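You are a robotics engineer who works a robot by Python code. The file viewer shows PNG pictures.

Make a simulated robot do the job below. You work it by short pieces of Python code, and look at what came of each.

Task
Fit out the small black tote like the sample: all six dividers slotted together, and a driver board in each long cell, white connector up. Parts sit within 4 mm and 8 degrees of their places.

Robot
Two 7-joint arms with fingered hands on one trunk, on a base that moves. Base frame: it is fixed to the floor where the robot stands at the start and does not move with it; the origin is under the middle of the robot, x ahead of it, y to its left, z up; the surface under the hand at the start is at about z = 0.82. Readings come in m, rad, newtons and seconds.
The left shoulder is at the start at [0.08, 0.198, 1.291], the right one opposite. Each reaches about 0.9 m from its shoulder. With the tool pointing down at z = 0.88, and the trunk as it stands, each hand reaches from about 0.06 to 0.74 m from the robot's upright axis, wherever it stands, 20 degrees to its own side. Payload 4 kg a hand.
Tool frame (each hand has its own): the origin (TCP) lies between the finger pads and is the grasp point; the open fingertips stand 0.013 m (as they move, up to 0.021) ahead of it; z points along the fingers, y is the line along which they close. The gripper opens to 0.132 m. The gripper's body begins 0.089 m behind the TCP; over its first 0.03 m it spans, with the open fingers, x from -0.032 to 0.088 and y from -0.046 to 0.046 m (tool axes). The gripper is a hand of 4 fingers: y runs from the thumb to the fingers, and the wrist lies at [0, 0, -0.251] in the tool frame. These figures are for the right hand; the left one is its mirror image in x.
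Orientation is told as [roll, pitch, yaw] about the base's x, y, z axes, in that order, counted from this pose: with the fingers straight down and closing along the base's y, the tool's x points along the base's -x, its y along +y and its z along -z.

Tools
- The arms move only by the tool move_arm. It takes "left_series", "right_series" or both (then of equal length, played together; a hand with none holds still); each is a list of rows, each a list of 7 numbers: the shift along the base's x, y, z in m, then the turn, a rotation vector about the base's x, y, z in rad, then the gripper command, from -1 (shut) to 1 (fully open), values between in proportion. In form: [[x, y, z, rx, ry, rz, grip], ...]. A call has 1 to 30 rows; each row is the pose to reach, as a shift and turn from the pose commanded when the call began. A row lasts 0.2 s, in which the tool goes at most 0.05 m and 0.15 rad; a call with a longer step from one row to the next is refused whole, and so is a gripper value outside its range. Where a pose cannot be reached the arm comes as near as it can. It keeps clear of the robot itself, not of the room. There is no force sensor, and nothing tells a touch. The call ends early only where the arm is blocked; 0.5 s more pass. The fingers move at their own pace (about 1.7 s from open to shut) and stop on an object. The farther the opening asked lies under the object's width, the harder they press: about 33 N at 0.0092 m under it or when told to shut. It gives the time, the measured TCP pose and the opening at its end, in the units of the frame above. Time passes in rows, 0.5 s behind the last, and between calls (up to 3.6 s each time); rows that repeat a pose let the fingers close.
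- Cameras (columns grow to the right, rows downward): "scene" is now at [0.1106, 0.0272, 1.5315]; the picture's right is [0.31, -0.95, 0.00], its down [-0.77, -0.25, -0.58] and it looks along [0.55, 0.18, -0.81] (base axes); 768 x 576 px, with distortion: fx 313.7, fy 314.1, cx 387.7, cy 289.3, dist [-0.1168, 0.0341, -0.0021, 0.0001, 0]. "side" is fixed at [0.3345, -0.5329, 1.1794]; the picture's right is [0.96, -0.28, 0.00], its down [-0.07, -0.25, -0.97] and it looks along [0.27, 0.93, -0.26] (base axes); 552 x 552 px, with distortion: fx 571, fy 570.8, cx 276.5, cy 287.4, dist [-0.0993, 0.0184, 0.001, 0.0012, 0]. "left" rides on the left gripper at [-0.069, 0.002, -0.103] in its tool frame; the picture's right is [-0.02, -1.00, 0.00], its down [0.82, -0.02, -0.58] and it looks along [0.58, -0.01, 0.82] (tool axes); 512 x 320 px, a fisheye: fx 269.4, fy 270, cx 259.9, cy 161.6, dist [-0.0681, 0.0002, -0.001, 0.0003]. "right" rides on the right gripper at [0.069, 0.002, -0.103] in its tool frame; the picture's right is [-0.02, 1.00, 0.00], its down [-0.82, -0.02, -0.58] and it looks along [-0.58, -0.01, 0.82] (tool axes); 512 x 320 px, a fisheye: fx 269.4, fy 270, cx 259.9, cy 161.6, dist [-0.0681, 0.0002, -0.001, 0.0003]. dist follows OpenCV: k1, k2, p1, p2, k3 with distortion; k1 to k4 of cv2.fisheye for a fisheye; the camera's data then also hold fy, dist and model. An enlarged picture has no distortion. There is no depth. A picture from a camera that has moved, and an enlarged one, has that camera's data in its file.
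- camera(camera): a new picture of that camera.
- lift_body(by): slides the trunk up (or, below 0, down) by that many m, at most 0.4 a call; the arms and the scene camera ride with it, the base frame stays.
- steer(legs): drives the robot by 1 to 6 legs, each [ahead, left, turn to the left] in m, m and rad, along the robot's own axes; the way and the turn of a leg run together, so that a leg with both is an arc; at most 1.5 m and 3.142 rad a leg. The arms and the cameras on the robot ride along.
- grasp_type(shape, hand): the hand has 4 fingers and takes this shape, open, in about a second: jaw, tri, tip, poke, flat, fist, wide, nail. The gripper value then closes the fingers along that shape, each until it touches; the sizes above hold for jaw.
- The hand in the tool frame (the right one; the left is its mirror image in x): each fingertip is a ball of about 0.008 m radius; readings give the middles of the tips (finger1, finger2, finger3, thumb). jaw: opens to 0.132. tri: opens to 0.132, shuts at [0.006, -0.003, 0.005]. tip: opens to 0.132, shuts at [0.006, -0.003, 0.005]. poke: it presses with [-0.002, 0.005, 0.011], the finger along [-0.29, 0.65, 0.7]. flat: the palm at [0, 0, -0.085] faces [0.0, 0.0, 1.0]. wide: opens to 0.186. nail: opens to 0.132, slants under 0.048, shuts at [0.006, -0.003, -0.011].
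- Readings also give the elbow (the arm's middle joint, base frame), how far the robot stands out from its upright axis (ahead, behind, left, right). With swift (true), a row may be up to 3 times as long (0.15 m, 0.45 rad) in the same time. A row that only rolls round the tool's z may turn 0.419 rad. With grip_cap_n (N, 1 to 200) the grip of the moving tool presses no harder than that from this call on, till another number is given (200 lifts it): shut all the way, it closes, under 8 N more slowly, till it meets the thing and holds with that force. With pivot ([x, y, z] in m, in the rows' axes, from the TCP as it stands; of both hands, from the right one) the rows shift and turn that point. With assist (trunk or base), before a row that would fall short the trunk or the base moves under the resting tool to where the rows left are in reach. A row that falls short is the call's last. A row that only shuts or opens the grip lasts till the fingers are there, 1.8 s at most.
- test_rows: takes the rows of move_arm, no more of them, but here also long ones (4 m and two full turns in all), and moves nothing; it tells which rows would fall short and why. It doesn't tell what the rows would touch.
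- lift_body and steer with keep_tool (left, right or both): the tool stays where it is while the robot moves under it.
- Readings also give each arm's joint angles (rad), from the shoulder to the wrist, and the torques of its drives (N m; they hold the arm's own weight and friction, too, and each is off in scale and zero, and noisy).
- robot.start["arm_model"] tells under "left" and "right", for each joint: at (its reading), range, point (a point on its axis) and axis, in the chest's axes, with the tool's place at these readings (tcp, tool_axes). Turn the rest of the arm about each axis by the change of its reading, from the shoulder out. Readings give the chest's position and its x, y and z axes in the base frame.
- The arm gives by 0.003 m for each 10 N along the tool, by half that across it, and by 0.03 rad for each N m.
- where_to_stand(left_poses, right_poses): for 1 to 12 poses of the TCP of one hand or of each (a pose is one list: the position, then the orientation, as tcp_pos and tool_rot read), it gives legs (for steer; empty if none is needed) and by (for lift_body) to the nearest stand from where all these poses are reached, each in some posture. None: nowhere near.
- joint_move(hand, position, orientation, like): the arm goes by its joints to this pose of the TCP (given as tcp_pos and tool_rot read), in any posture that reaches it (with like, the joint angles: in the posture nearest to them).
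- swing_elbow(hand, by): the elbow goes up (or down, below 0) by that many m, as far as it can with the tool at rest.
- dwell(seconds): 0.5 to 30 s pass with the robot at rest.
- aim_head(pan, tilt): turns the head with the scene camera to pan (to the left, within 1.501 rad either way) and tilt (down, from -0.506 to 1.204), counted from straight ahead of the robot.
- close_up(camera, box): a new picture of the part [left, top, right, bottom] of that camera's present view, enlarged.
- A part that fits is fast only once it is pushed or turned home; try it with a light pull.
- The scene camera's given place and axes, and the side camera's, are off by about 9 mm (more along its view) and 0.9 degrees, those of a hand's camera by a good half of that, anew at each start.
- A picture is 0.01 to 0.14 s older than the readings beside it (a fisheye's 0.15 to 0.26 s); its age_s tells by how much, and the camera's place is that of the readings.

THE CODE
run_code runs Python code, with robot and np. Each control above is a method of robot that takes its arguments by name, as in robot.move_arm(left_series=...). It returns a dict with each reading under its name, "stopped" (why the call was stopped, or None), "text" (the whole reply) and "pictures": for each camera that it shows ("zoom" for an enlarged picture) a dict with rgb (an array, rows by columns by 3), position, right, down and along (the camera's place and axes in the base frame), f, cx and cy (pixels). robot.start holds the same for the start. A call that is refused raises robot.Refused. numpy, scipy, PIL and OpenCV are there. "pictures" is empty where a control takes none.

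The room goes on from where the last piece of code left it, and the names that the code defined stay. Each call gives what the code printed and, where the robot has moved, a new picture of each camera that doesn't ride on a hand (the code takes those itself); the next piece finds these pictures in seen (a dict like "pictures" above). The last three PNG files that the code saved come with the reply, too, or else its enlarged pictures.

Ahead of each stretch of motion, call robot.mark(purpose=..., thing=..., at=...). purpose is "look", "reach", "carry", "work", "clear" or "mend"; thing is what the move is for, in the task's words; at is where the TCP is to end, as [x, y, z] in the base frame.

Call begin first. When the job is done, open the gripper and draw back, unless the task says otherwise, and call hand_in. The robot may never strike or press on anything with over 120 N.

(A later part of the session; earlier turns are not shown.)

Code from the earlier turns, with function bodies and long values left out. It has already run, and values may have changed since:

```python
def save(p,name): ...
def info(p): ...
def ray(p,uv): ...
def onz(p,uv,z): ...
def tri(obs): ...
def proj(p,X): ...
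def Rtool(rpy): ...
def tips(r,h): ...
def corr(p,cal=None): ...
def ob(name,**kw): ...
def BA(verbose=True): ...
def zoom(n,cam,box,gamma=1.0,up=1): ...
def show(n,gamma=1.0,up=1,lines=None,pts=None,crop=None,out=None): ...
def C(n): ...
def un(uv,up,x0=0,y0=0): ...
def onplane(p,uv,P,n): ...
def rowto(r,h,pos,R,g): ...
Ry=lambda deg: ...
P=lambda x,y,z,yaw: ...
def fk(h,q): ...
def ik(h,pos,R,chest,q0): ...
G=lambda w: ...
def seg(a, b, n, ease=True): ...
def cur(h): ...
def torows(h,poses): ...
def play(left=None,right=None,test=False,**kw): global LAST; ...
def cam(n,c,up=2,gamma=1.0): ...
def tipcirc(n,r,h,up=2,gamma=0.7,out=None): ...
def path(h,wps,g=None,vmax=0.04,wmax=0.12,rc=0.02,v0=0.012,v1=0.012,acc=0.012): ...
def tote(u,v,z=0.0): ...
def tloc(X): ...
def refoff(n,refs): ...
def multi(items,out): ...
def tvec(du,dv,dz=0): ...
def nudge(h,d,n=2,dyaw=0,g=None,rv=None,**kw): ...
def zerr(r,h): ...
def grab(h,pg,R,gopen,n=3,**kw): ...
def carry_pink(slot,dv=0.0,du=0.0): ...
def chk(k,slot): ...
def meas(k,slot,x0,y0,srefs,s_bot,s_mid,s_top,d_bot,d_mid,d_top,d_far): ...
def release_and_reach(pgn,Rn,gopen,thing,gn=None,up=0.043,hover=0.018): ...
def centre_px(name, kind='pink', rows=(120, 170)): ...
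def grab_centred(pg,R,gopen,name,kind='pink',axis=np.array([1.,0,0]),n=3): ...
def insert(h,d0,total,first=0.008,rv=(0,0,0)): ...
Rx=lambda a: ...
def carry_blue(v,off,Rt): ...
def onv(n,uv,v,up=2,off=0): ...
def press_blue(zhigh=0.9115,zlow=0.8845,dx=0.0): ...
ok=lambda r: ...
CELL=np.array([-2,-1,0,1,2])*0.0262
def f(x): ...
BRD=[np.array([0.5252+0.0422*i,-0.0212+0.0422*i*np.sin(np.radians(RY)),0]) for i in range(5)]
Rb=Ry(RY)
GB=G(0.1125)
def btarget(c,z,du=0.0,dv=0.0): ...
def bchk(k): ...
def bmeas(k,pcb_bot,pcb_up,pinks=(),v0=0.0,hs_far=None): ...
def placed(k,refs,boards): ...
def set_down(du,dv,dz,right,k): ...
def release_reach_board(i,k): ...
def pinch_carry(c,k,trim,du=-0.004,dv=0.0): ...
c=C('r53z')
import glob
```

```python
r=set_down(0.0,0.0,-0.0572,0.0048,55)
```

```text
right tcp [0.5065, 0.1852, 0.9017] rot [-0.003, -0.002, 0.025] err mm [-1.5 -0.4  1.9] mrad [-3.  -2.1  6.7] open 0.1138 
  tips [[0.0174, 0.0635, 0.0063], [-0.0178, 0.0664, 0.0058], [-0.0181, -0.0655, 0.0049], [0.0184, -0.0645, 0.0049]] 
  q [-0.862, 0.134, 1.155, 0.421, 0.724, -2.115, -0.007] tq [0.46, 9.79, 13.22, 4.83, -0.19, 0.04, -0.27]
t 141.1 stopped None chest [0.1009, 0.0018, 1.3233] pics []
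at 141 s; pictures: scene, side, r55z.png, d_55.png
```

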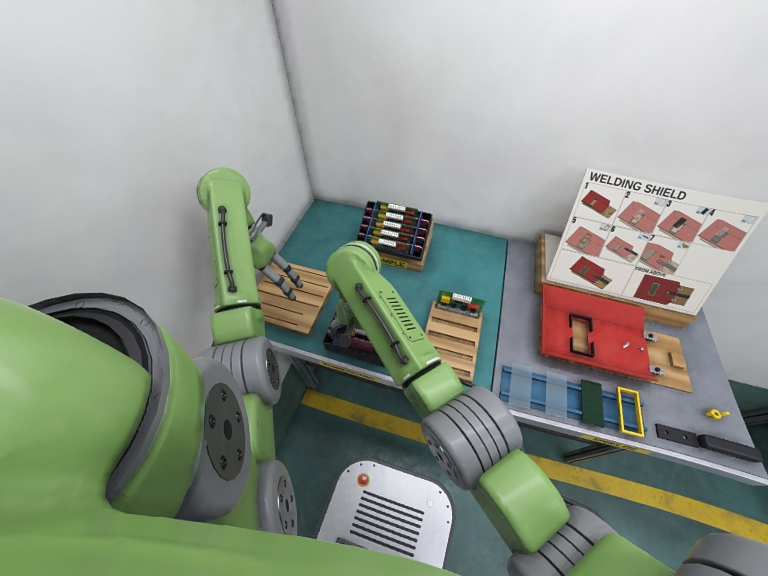

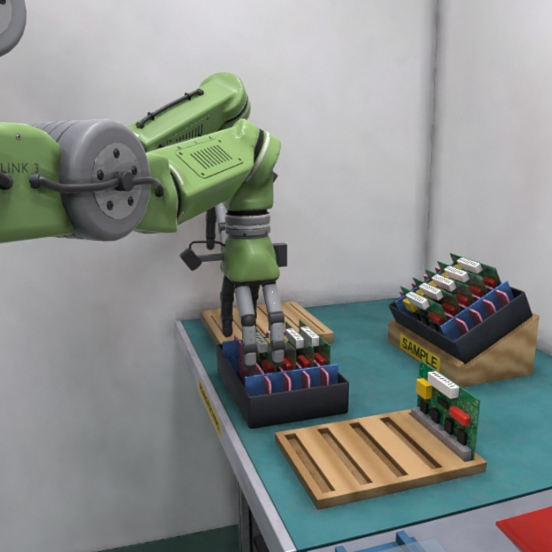

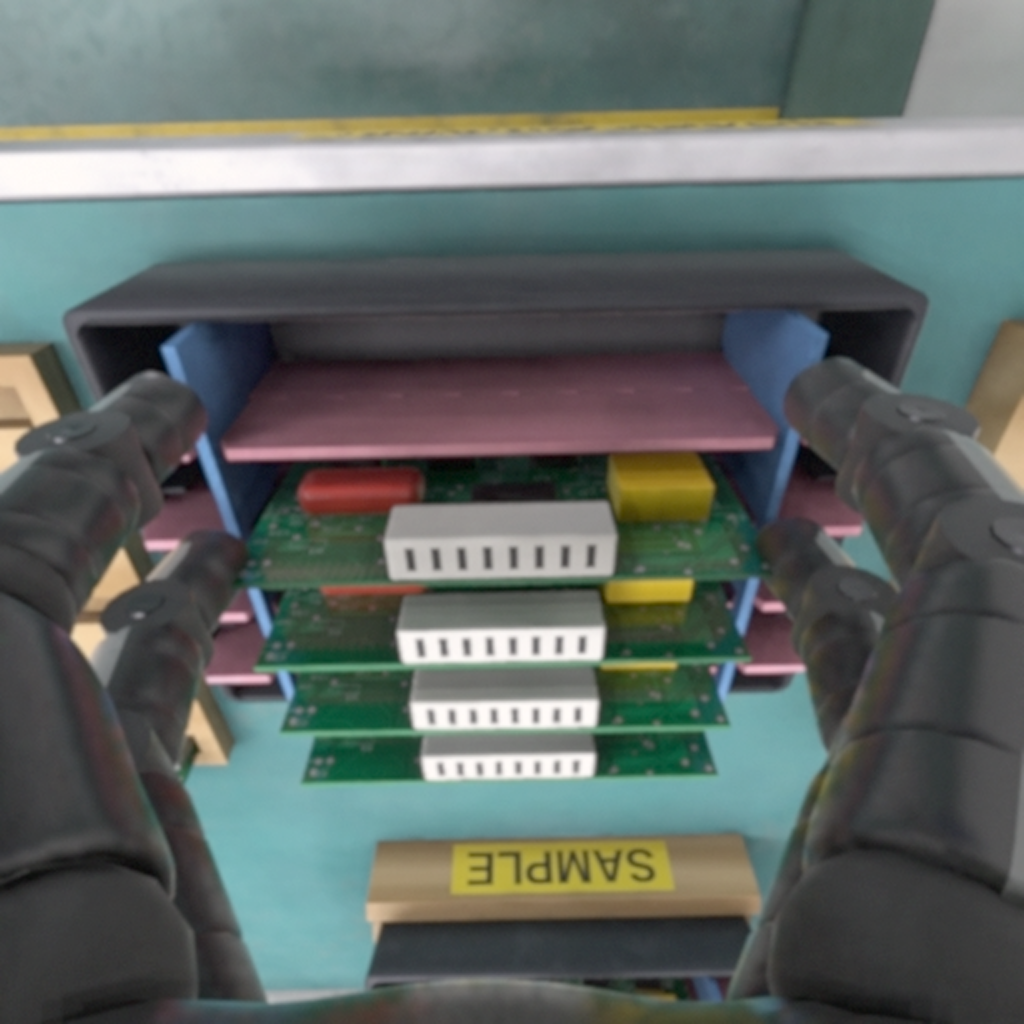

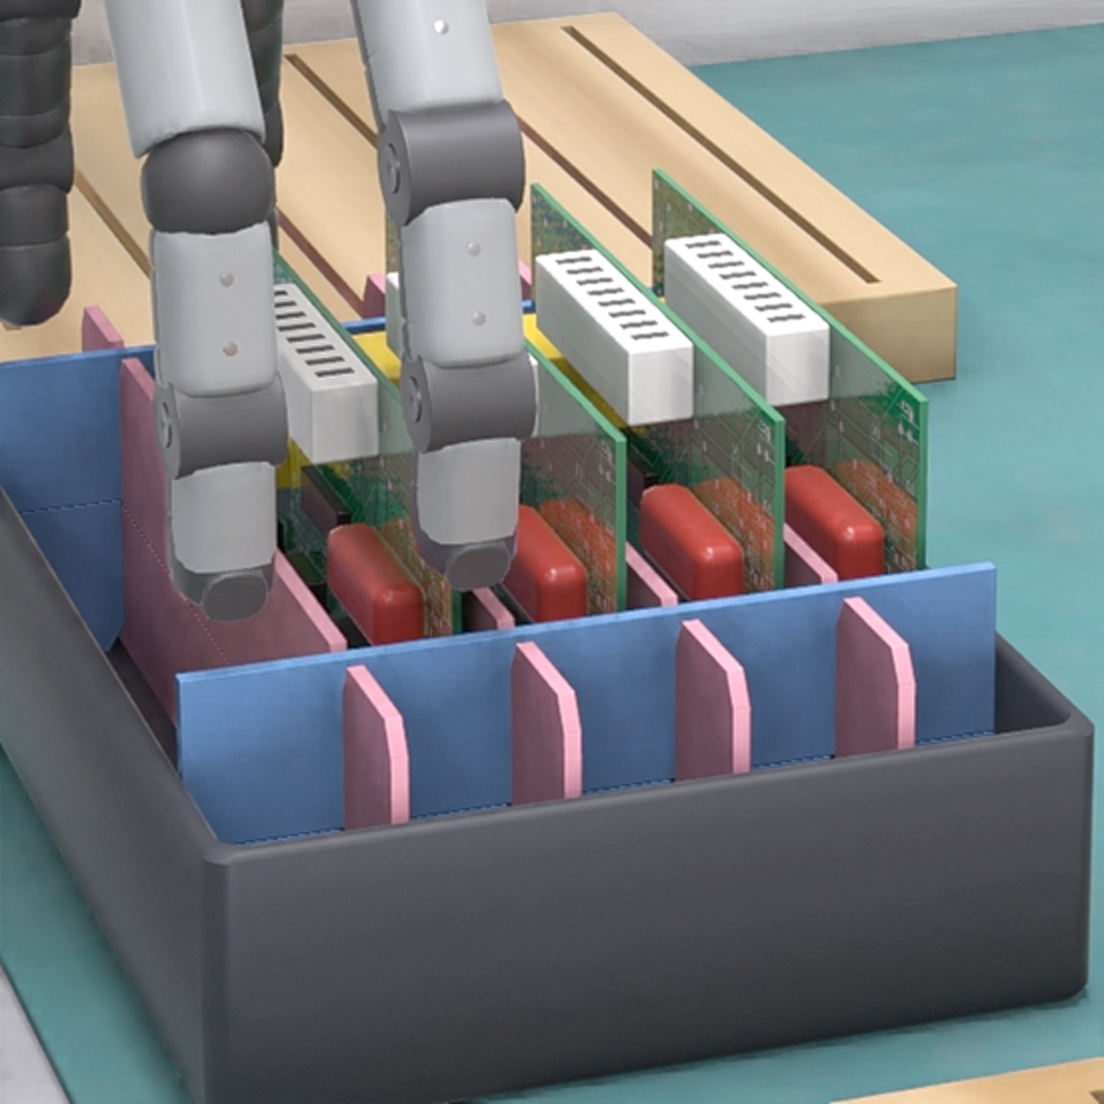

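```python
print(onv('d_55',(457,620),-0.0603))
BRD[4]=BRD[4]+np.array([0.0018,-0.0012,0])
r=release_reach_board(4,56)
```

```text
[-0.0199 -0.0603  0.8779]
right tcp [0.5061, 0.1853, 0.9012] rot [-0.003, 0.0, 0.025] err mm [-1.9 -0.3  1.4] mrad [-3.  -0.1  6.7] open 0.1317 
  tips [[0.018, 0.0739, 0.0048], [-0.0189, 0.0738, 0.0054], [-0.0183, -0.0738, 0.0059], [0.0176, -0.0749, 0.0049]] 
  q [-0.862, 0.134, 1.155, 0.421, 0.724, -2.115, -0.005] tq [-0.2, 11.8, 14.11, 5.75, -0.28, 0.06, -0.2]
t 143.2 stopped None chest [0.1011, 0.0019, 1.3233] pics []
right tcp [0.6771, -0.0175, 0.9016] rot [-0.003, 0.0, 0.025] err mm [-1.2 -0.5  1.6] mrad [-3.  -0.1  0.6] open 0.1317 
  tips [[0.018, 0.0739, 0.0048], [-0.0189, 0.0738, 0.0054], [-0.0183, -0.0738, 0.0059], [0.0176, -0.0749, 0.0049]] 
  q [-0.344, 0.291, 0.984, 0.428, 0.719, -2.103, -0.531] tq [0.23, 13.47, 14.41, 6.03, -0.42, 0.15, -0.18]
t 146.3 stopped None chest [0.1019, 0.0003, 1.3234] pics []
[[ 0.6573  0.0559  0.8966]
 [ 0.6941  0.0567  0.896 ]
 [ 0.6972 -0.0908  0.8959]
 [ 0.6614 -0.0928  0.8969]]
at 146 s; pictures: scene, side, s_56.png, r56z.png, d_56.png
```

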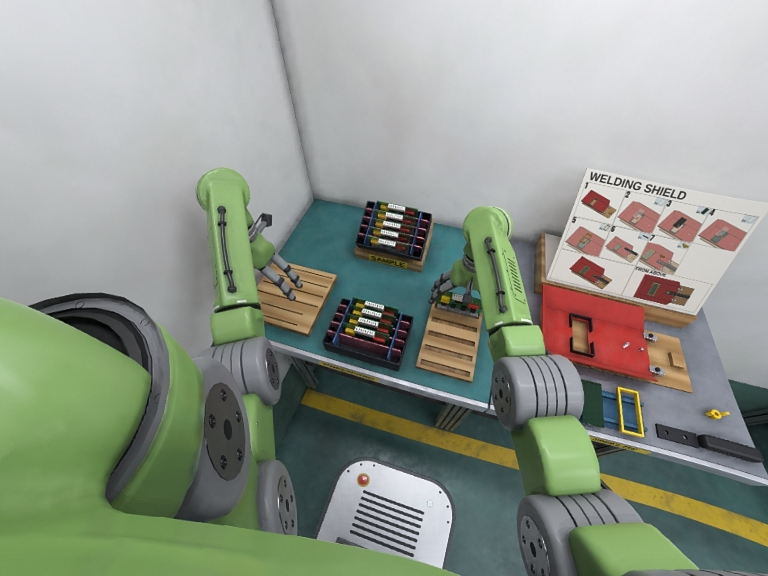

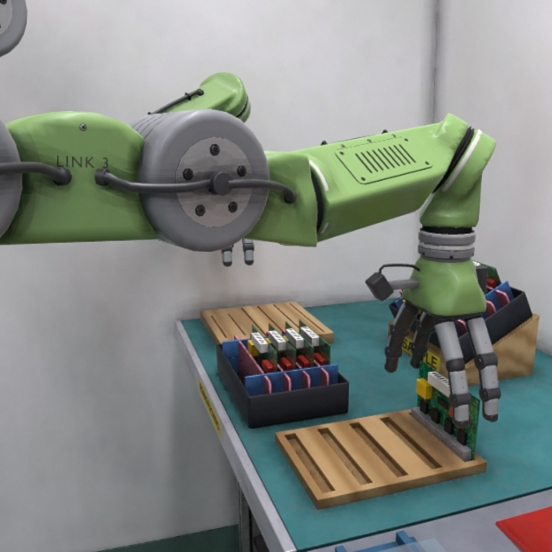

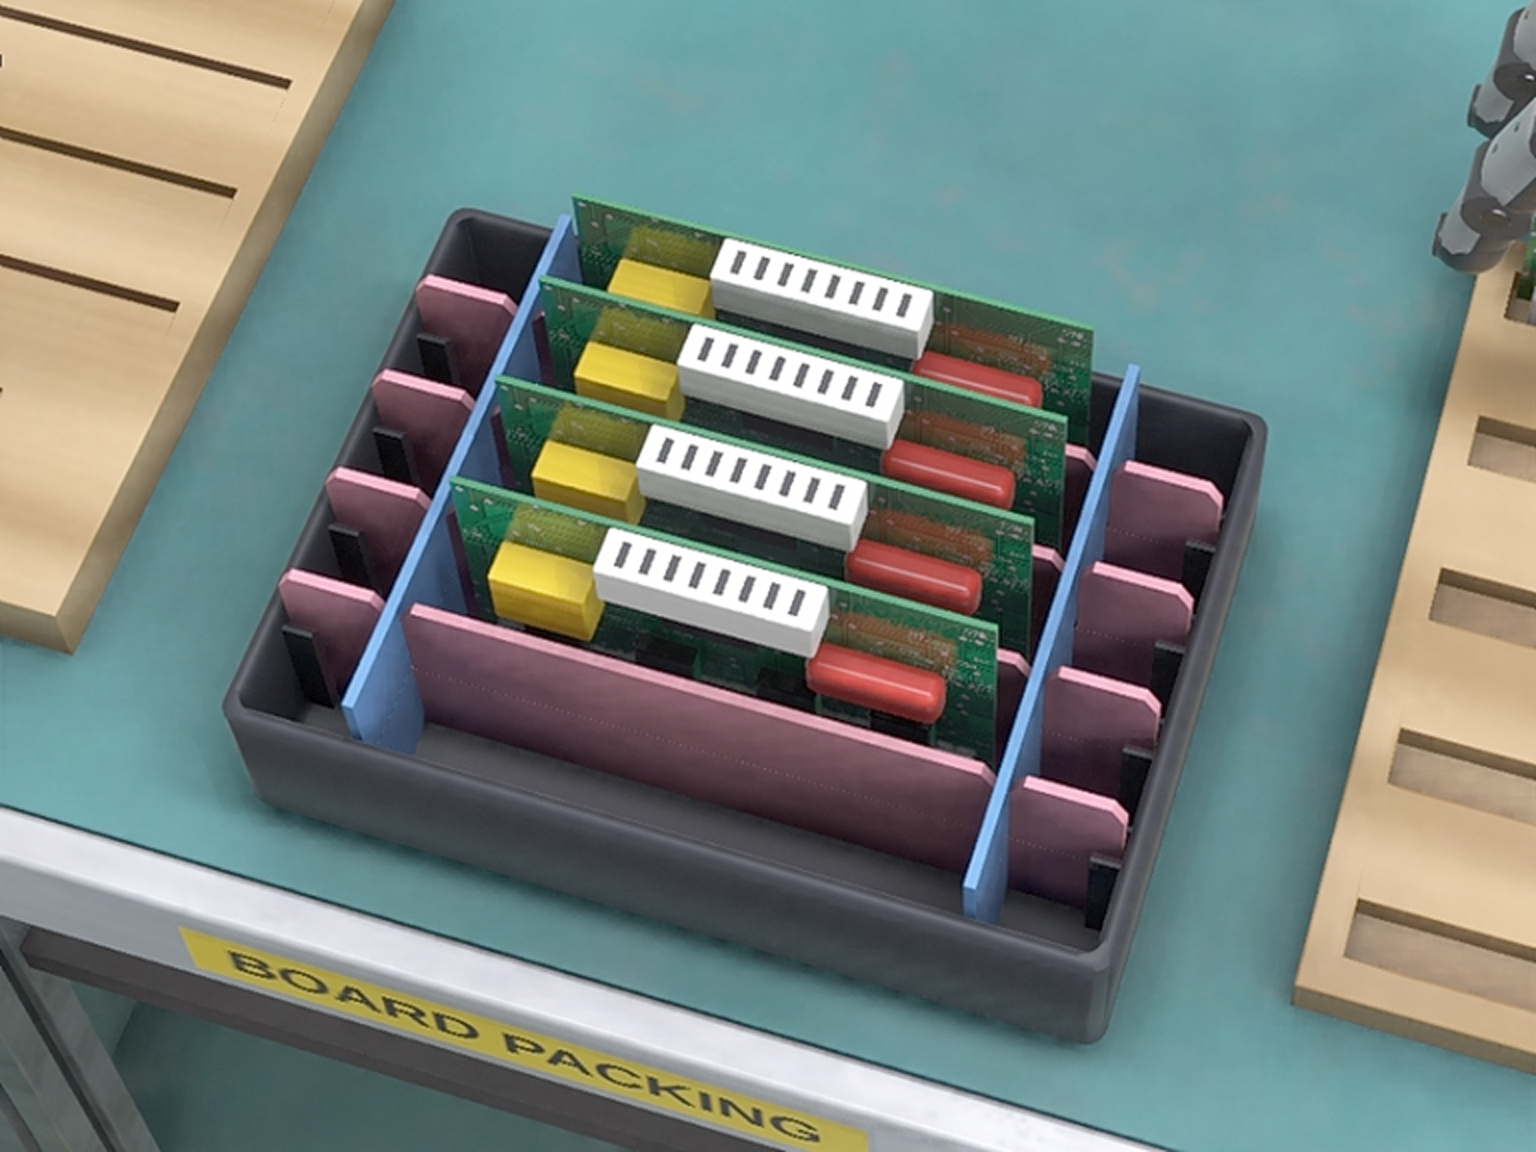

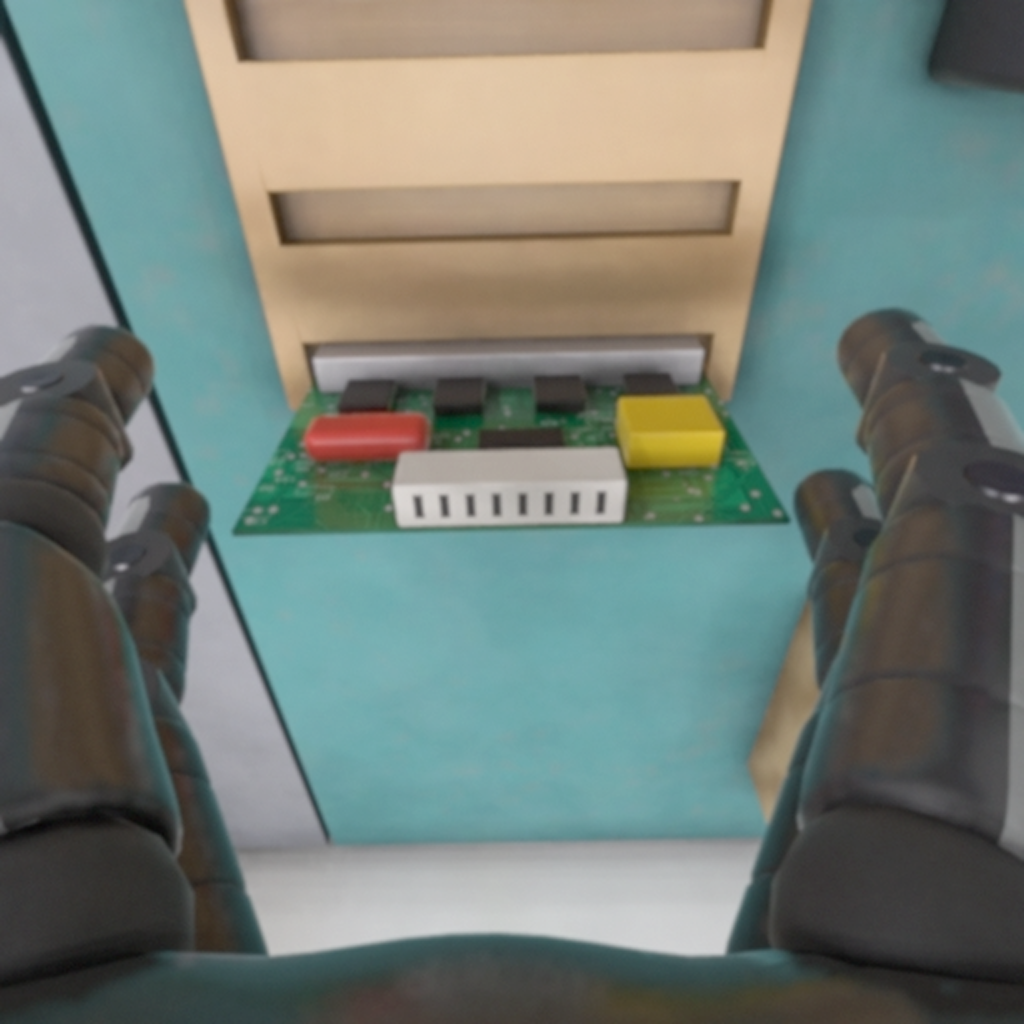

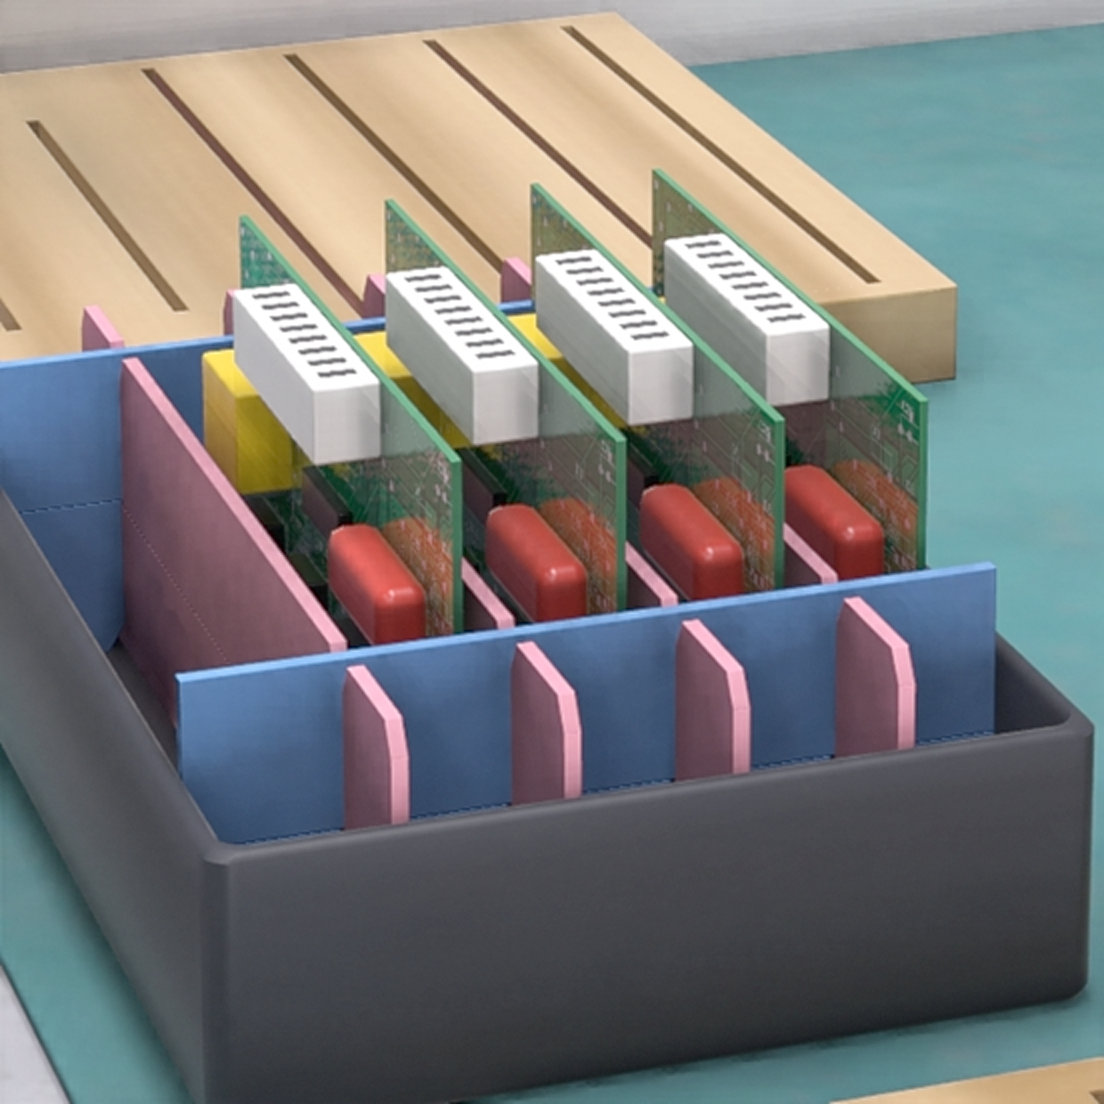

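```python
placed(56,[(566,216),(1133,366),(350,706),(969,884)],{1:((452,479),(998,625))})
r=pinch_carry(0,57,np.zeros(3),du=-0.003,dv=0.0003)
```

```text
s_56 ref offsets [[-0.9, 1.8], [-3.6, 2.1], [-0.4, 1.5], [-2.0, 1.0]]
cell 1 du mm 1.2 dv mm -0.4 yaw 0.45 len 0.1204
right tcp [0.6777, -0.0182, 0.8995] rot [-0.003, 0.0, 0.025] err mm [-0.6 -1.2 -0.5] mrad [-3.  -0.1  0.6] open 0.1099 
  tips [[0.0179, 0.0641, 0.0044], [-0.0181, 0.0651, 0.0046], [-0.0184, -0.0644, 0.005], [0.0182, -0.064, 0.0047]] 
  q [-0.346, 0.286, 0.99, 0.429, 0.719, -2.105, -0.529] tq [0.23, 13.03, 14.63, 5.84, -0.29, 0.04, -0.2]
t 148.4 stopped None chest [0.1019, 0.0003, 1.3234] pics []
right tcp [0.4739, 0.1837, 0.9581] rot [-0.003, 0.0, 0.025] err mm [-3.1 -1.3  0.1] mrad [-3.  -0.1  6.7] open 0.1099 
  tips [[0.0179, 0.0641, 0.0044], [-0.0181, 0.0651, 0.0046], [-0.0184, -0.0644, 0.005], [0.0182, -0.064, 0.0047]] 
  q [-0.909, 0.023, 1.48, 0.281, 0.796, -2.232, 0.113] tq [0.17, 10.24, 14.88, 6.07, -0.23, 0.18, -0.21]
t 152.1 stopped None chest [0.1019, 0.0036, 1.3235] pics []
at 152 s; pictures: scene, side, r57g.png, d_57.png, r57z.png
```

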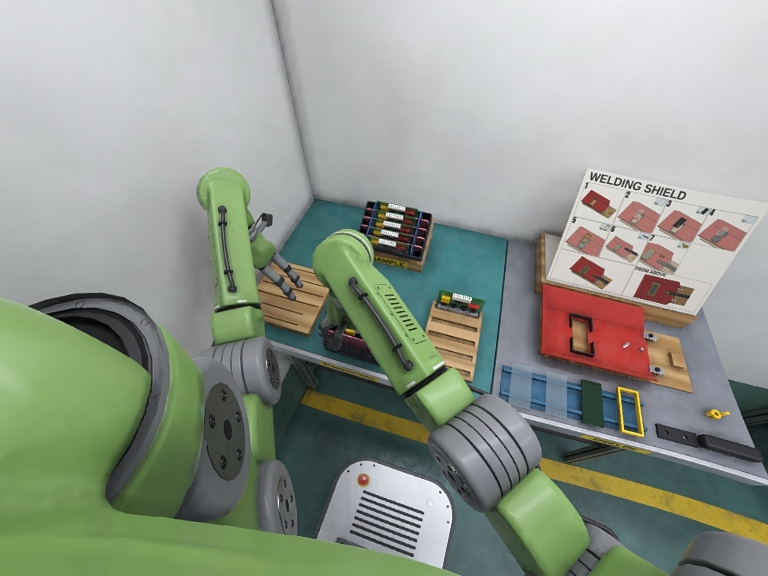

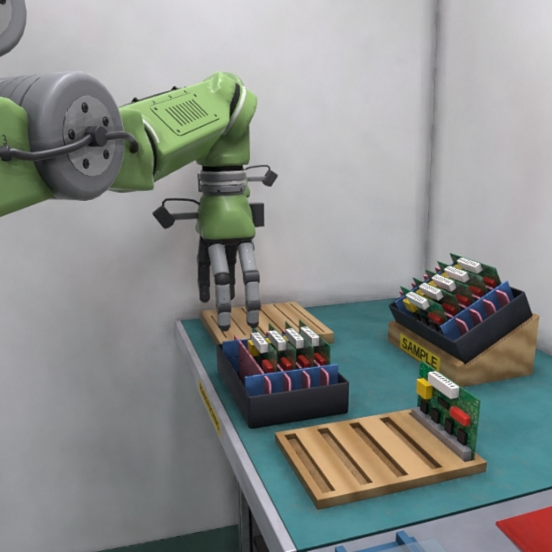

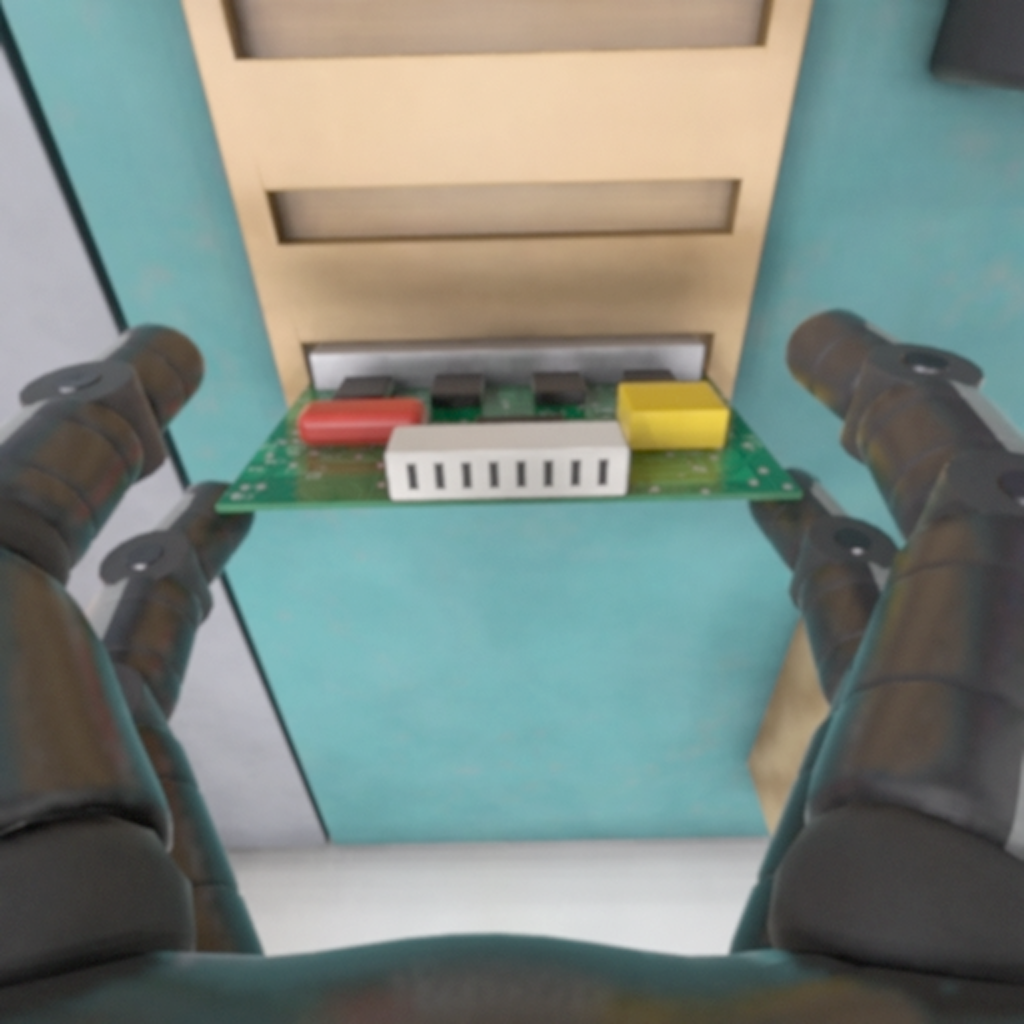

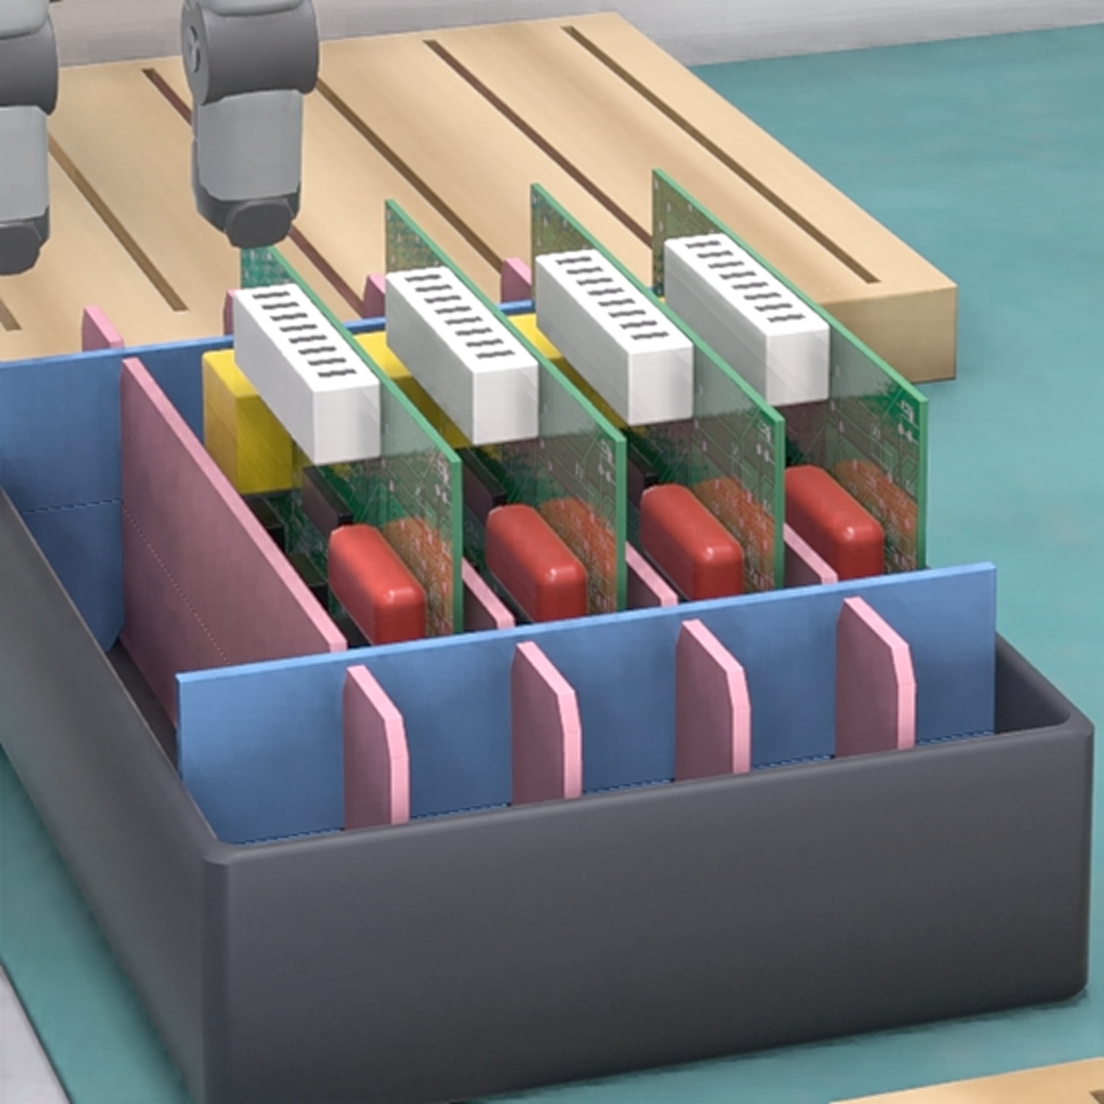

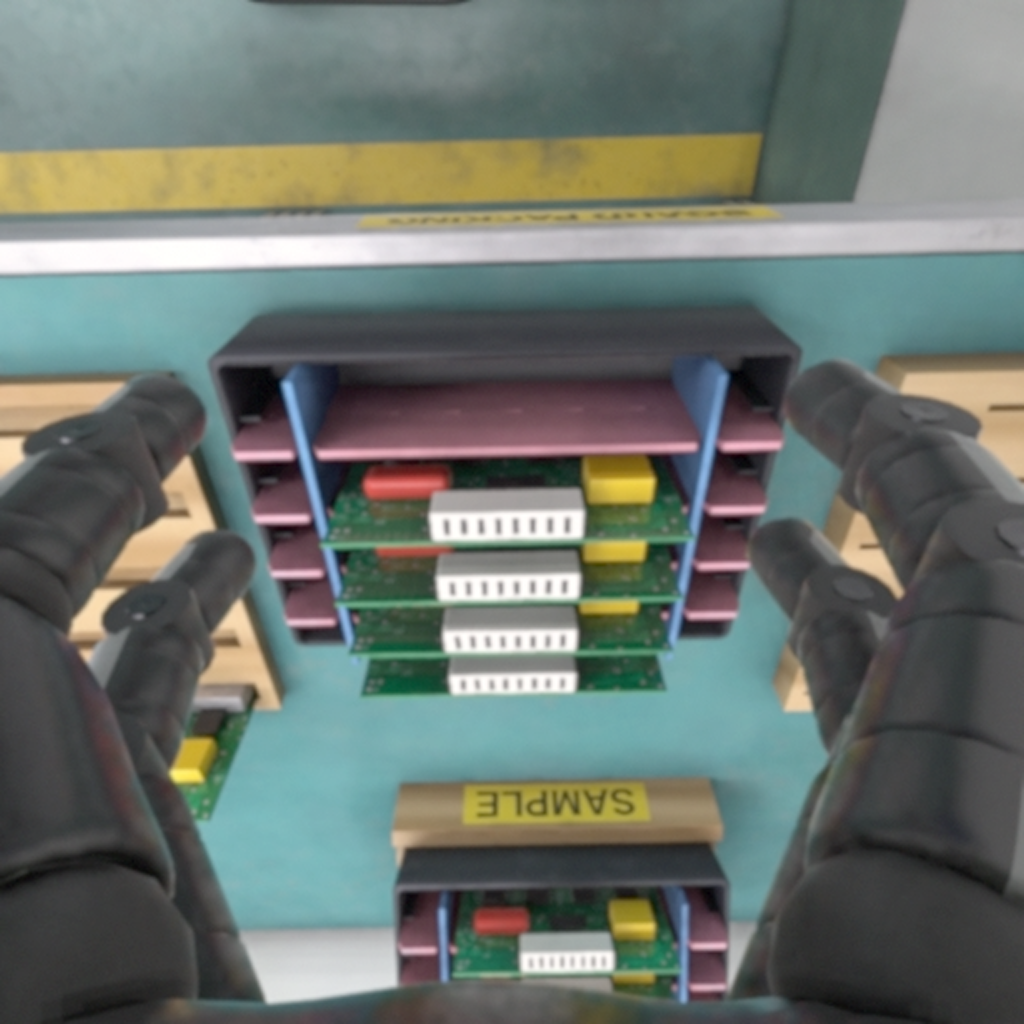

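```python
for nm,uvs in [('r53z',[(224,538),(773,526)]),('r54g',[(229,539),(778,527)]),('r56z',[(233,533),(790,521)]),('r57g',[(216,511),(803,497)])]:
    c=C(nm);P=[onz(c,un(uv,2),0.9045) for uv in uvs];print(nm,np.round(P,4),'mid',np.round(np.mean(P,0),4),'len',round(np.linalg.norm(P[0]-P[1]),4))
zoom('rk_side','side',[395,345,515,480],up=2,gamma=0.7)
zoom('rk_scene','scene',[420,275,500,335],up=2,gamma=0.7)
print(GB)
```

```text
r53z [[ 0.6522 -0.0754  0.9045]
 [ 0.6492  0.043   0.9045]] mid [ 0.6507 -0.0162  0.9045] len 0.1185
r54g [[ 0.6533 -0.0758  0.9045]
 [ 0.6503  0.0431  0.9045]] mid [ 0.6518 -0.0164  0.9045] len 0.1189
r56z [[ 0.6953 -0.0747  0.9045]
 [ 0.6924  0.0447  0.9045]] mid [ 0.6938 -0.015   0.9045] len 0.1194
r57g [[ 0.688  -0.0762  0.9045]
 [ 0.6849  0.0457  0.9045]] mid [ 0.6865 -0.0153  0.9045] len 0.1219
0.7045454545454546
at 152 s; pictures: rk_side.png, rk_scene.png
```

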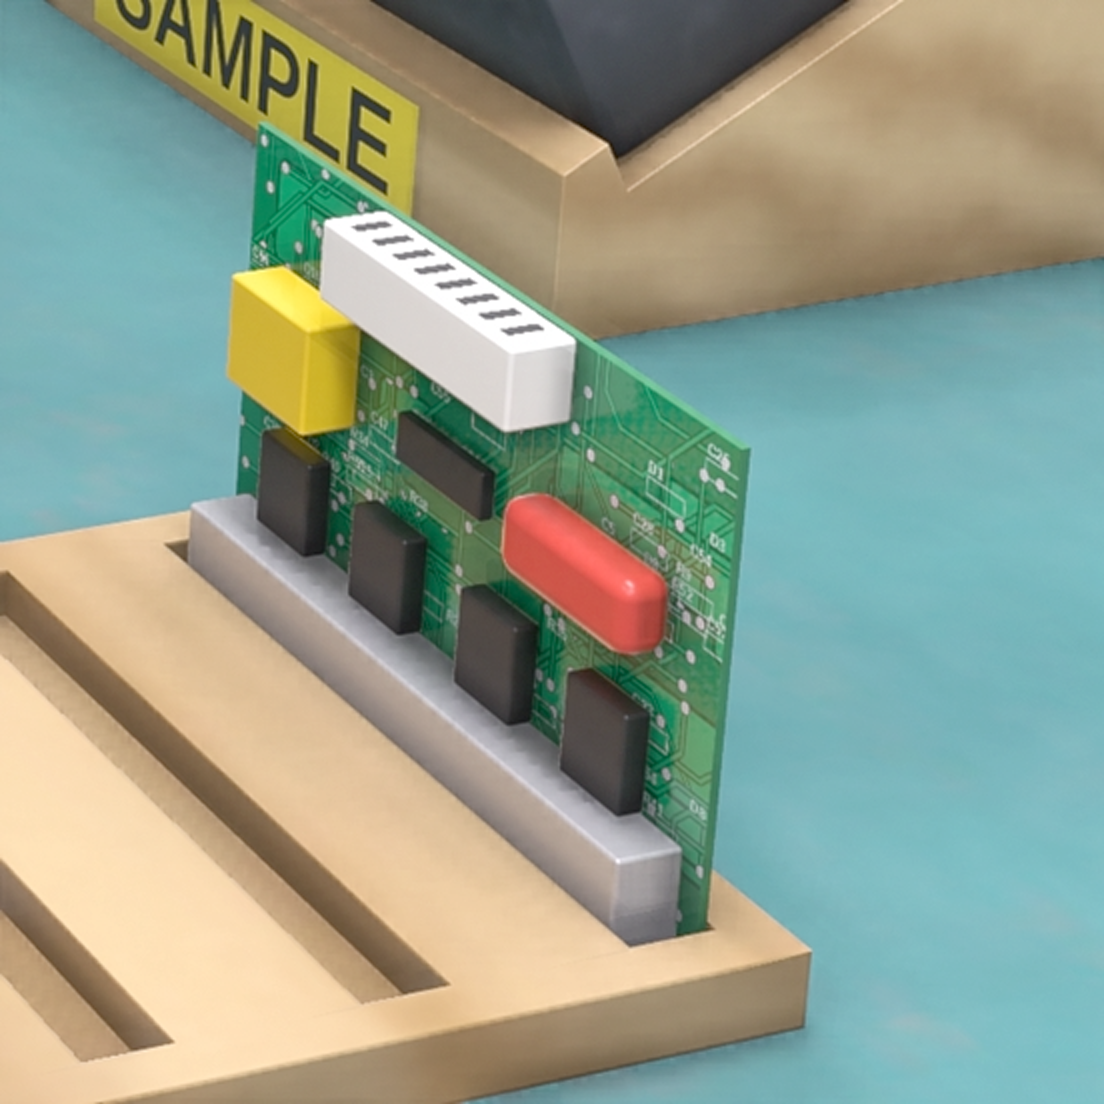

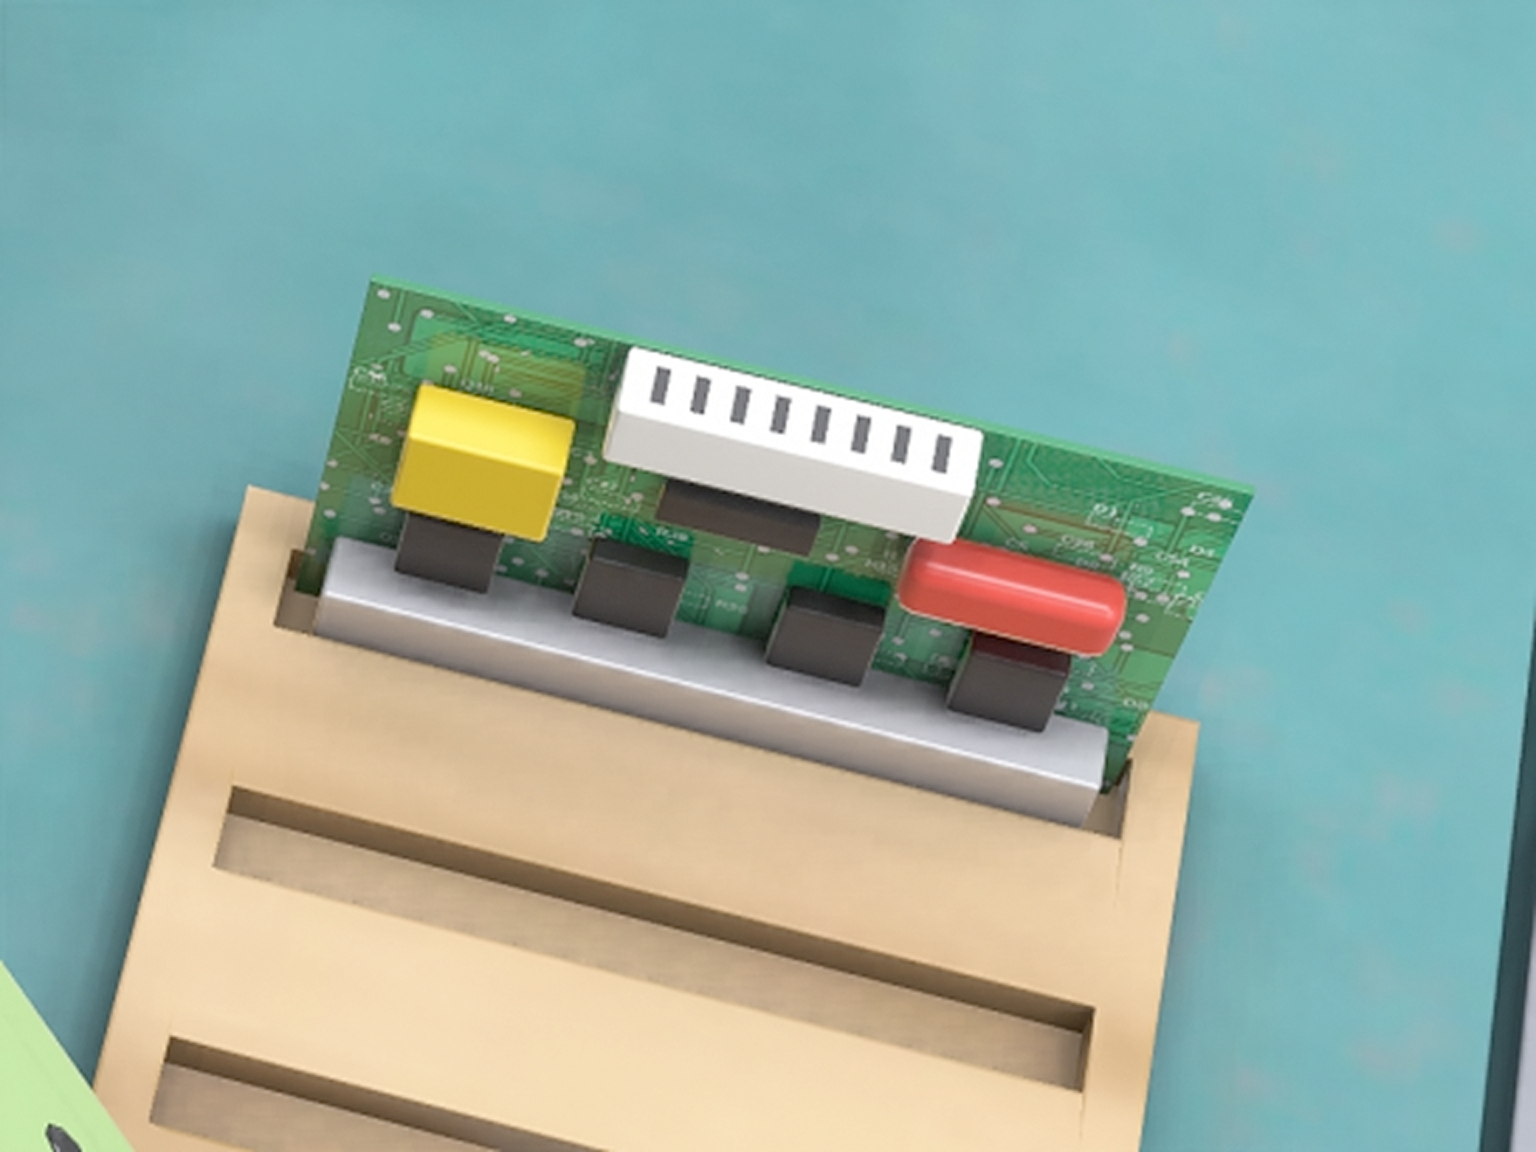

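```python
pg=np.array([0.6762,-0.0160,0.900])
robot.mark(purpose='mend',thing='driver board',at=[float(v) for v in pg])
L=path('right',[(np.array([pg[0],pg[1],0.955]),Rb,1.0),(pg,Rb,1.0)],rc=0.03,v0=0.01,v1=0.005,vmax=0.035,acc=0.009)
r=play(right=L)
zoom('r58z','right',[90,90,430,260],up=2,gamma=0.7)
print(tips(r,'right'))
```

```text
right tcp [0.6735, -0.0157, 0.902] rot [-0.003, 0.0, 0.025] err mm [-2.7  0.3  2. ] mrad [-3.  -0.1  0.6] open 0.1317 
  tips [[0.0179, 0.074, 0.0047], [-0.0182, 0.0737, 0.0048], [-0.0183, -0.0734, 0.0058], [0.0185, -0.074, 0.0047]] 
  q [-0.349, 0.276, 1.054, 0.354, 0.702, -2.075, -0.543] tq [-0.44, 12.54, 14.08, 5.91, -0.42, 0.15, -0.09]
t 155.0 stopped None chest [0.1013, 0.0014, 1.3221] pics []
[[ 0.6538  0.0578  0.8971]
 [ 0.6899  0.0584  0.897 ]
 [ 0.6936 -0.0886  0.8964]
 [ 0.6569 -0.0902  0.8975]]
at 155 s; pictures: scene, side, r58z.png
```

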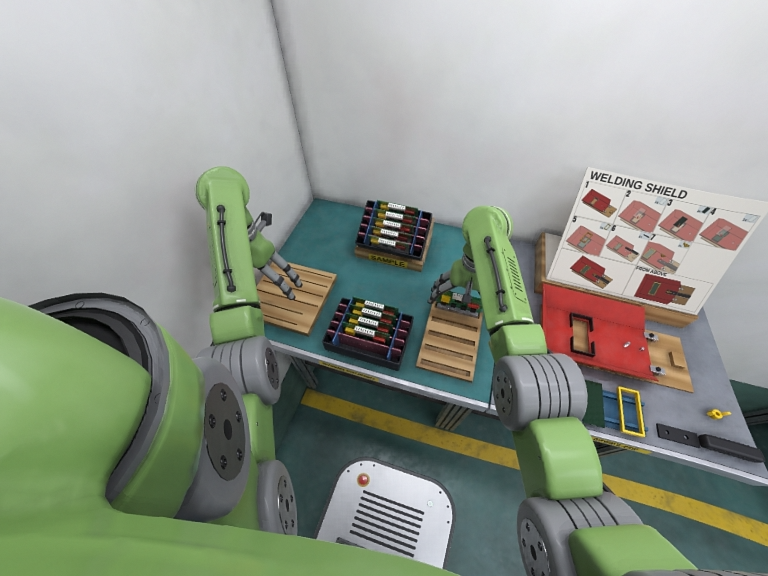

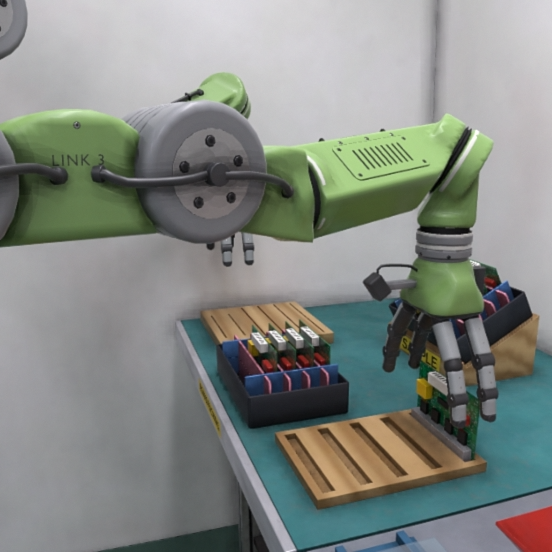

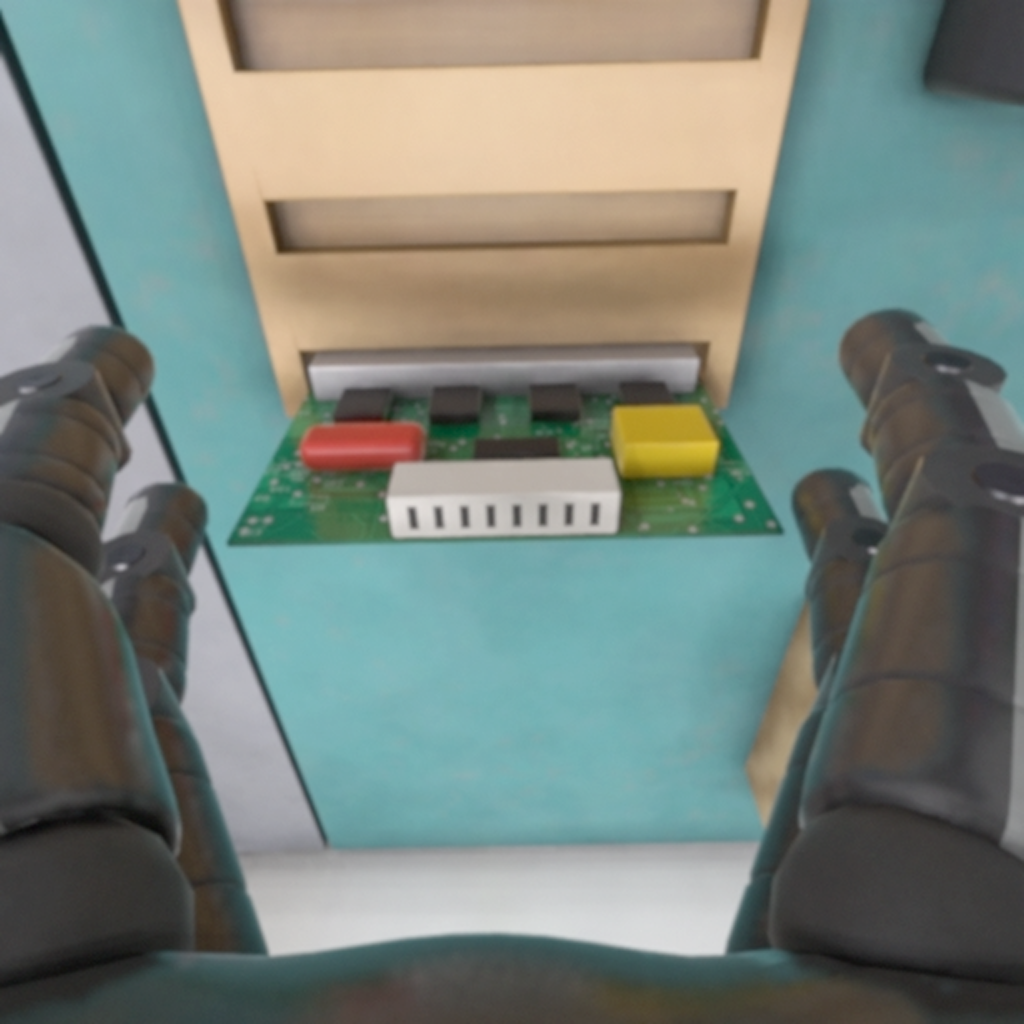

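View /tmp/r51g.png

```text
The path /tmp/r51g.png does not exist. Please provide a valid path.
```

```python
import os;print(os.getcwd())
from PIL import Image
import cv2
ims=[]
names=['r47z','r48g','r50z','r51g','r53z','r54g','r56z','r58z']
for nm in names:
    im=np.array(Image.open(nm+'.png').convert('RGB'))
    a=im[440:600,140:320];b=im[440:600,700:880]
    t=np.hstack([a,b]);t=cv2.resize(t,None,fx=2,fy=2,interpolation=cv2.INTER_CUBIC);t=t.copy()
    cv2.putText(t,nm,(5,20),cv2.FONT_HERSHEY_SIMPLEX,0.7,(255,255,0),2)
    for y in (520,540): cv2.line(t,(0,(y-440)*2),(720,(y-440)*2),(255,0,0),1)
    ims.append(t)
Image.fromarray(np.vstack([np.hstack(ims[i:i+2]) for i in range(0,8,2)])).save('cmp.png')
```

```text
/workdir/runs/start0
at 155 s; pictures: cmp.png
```

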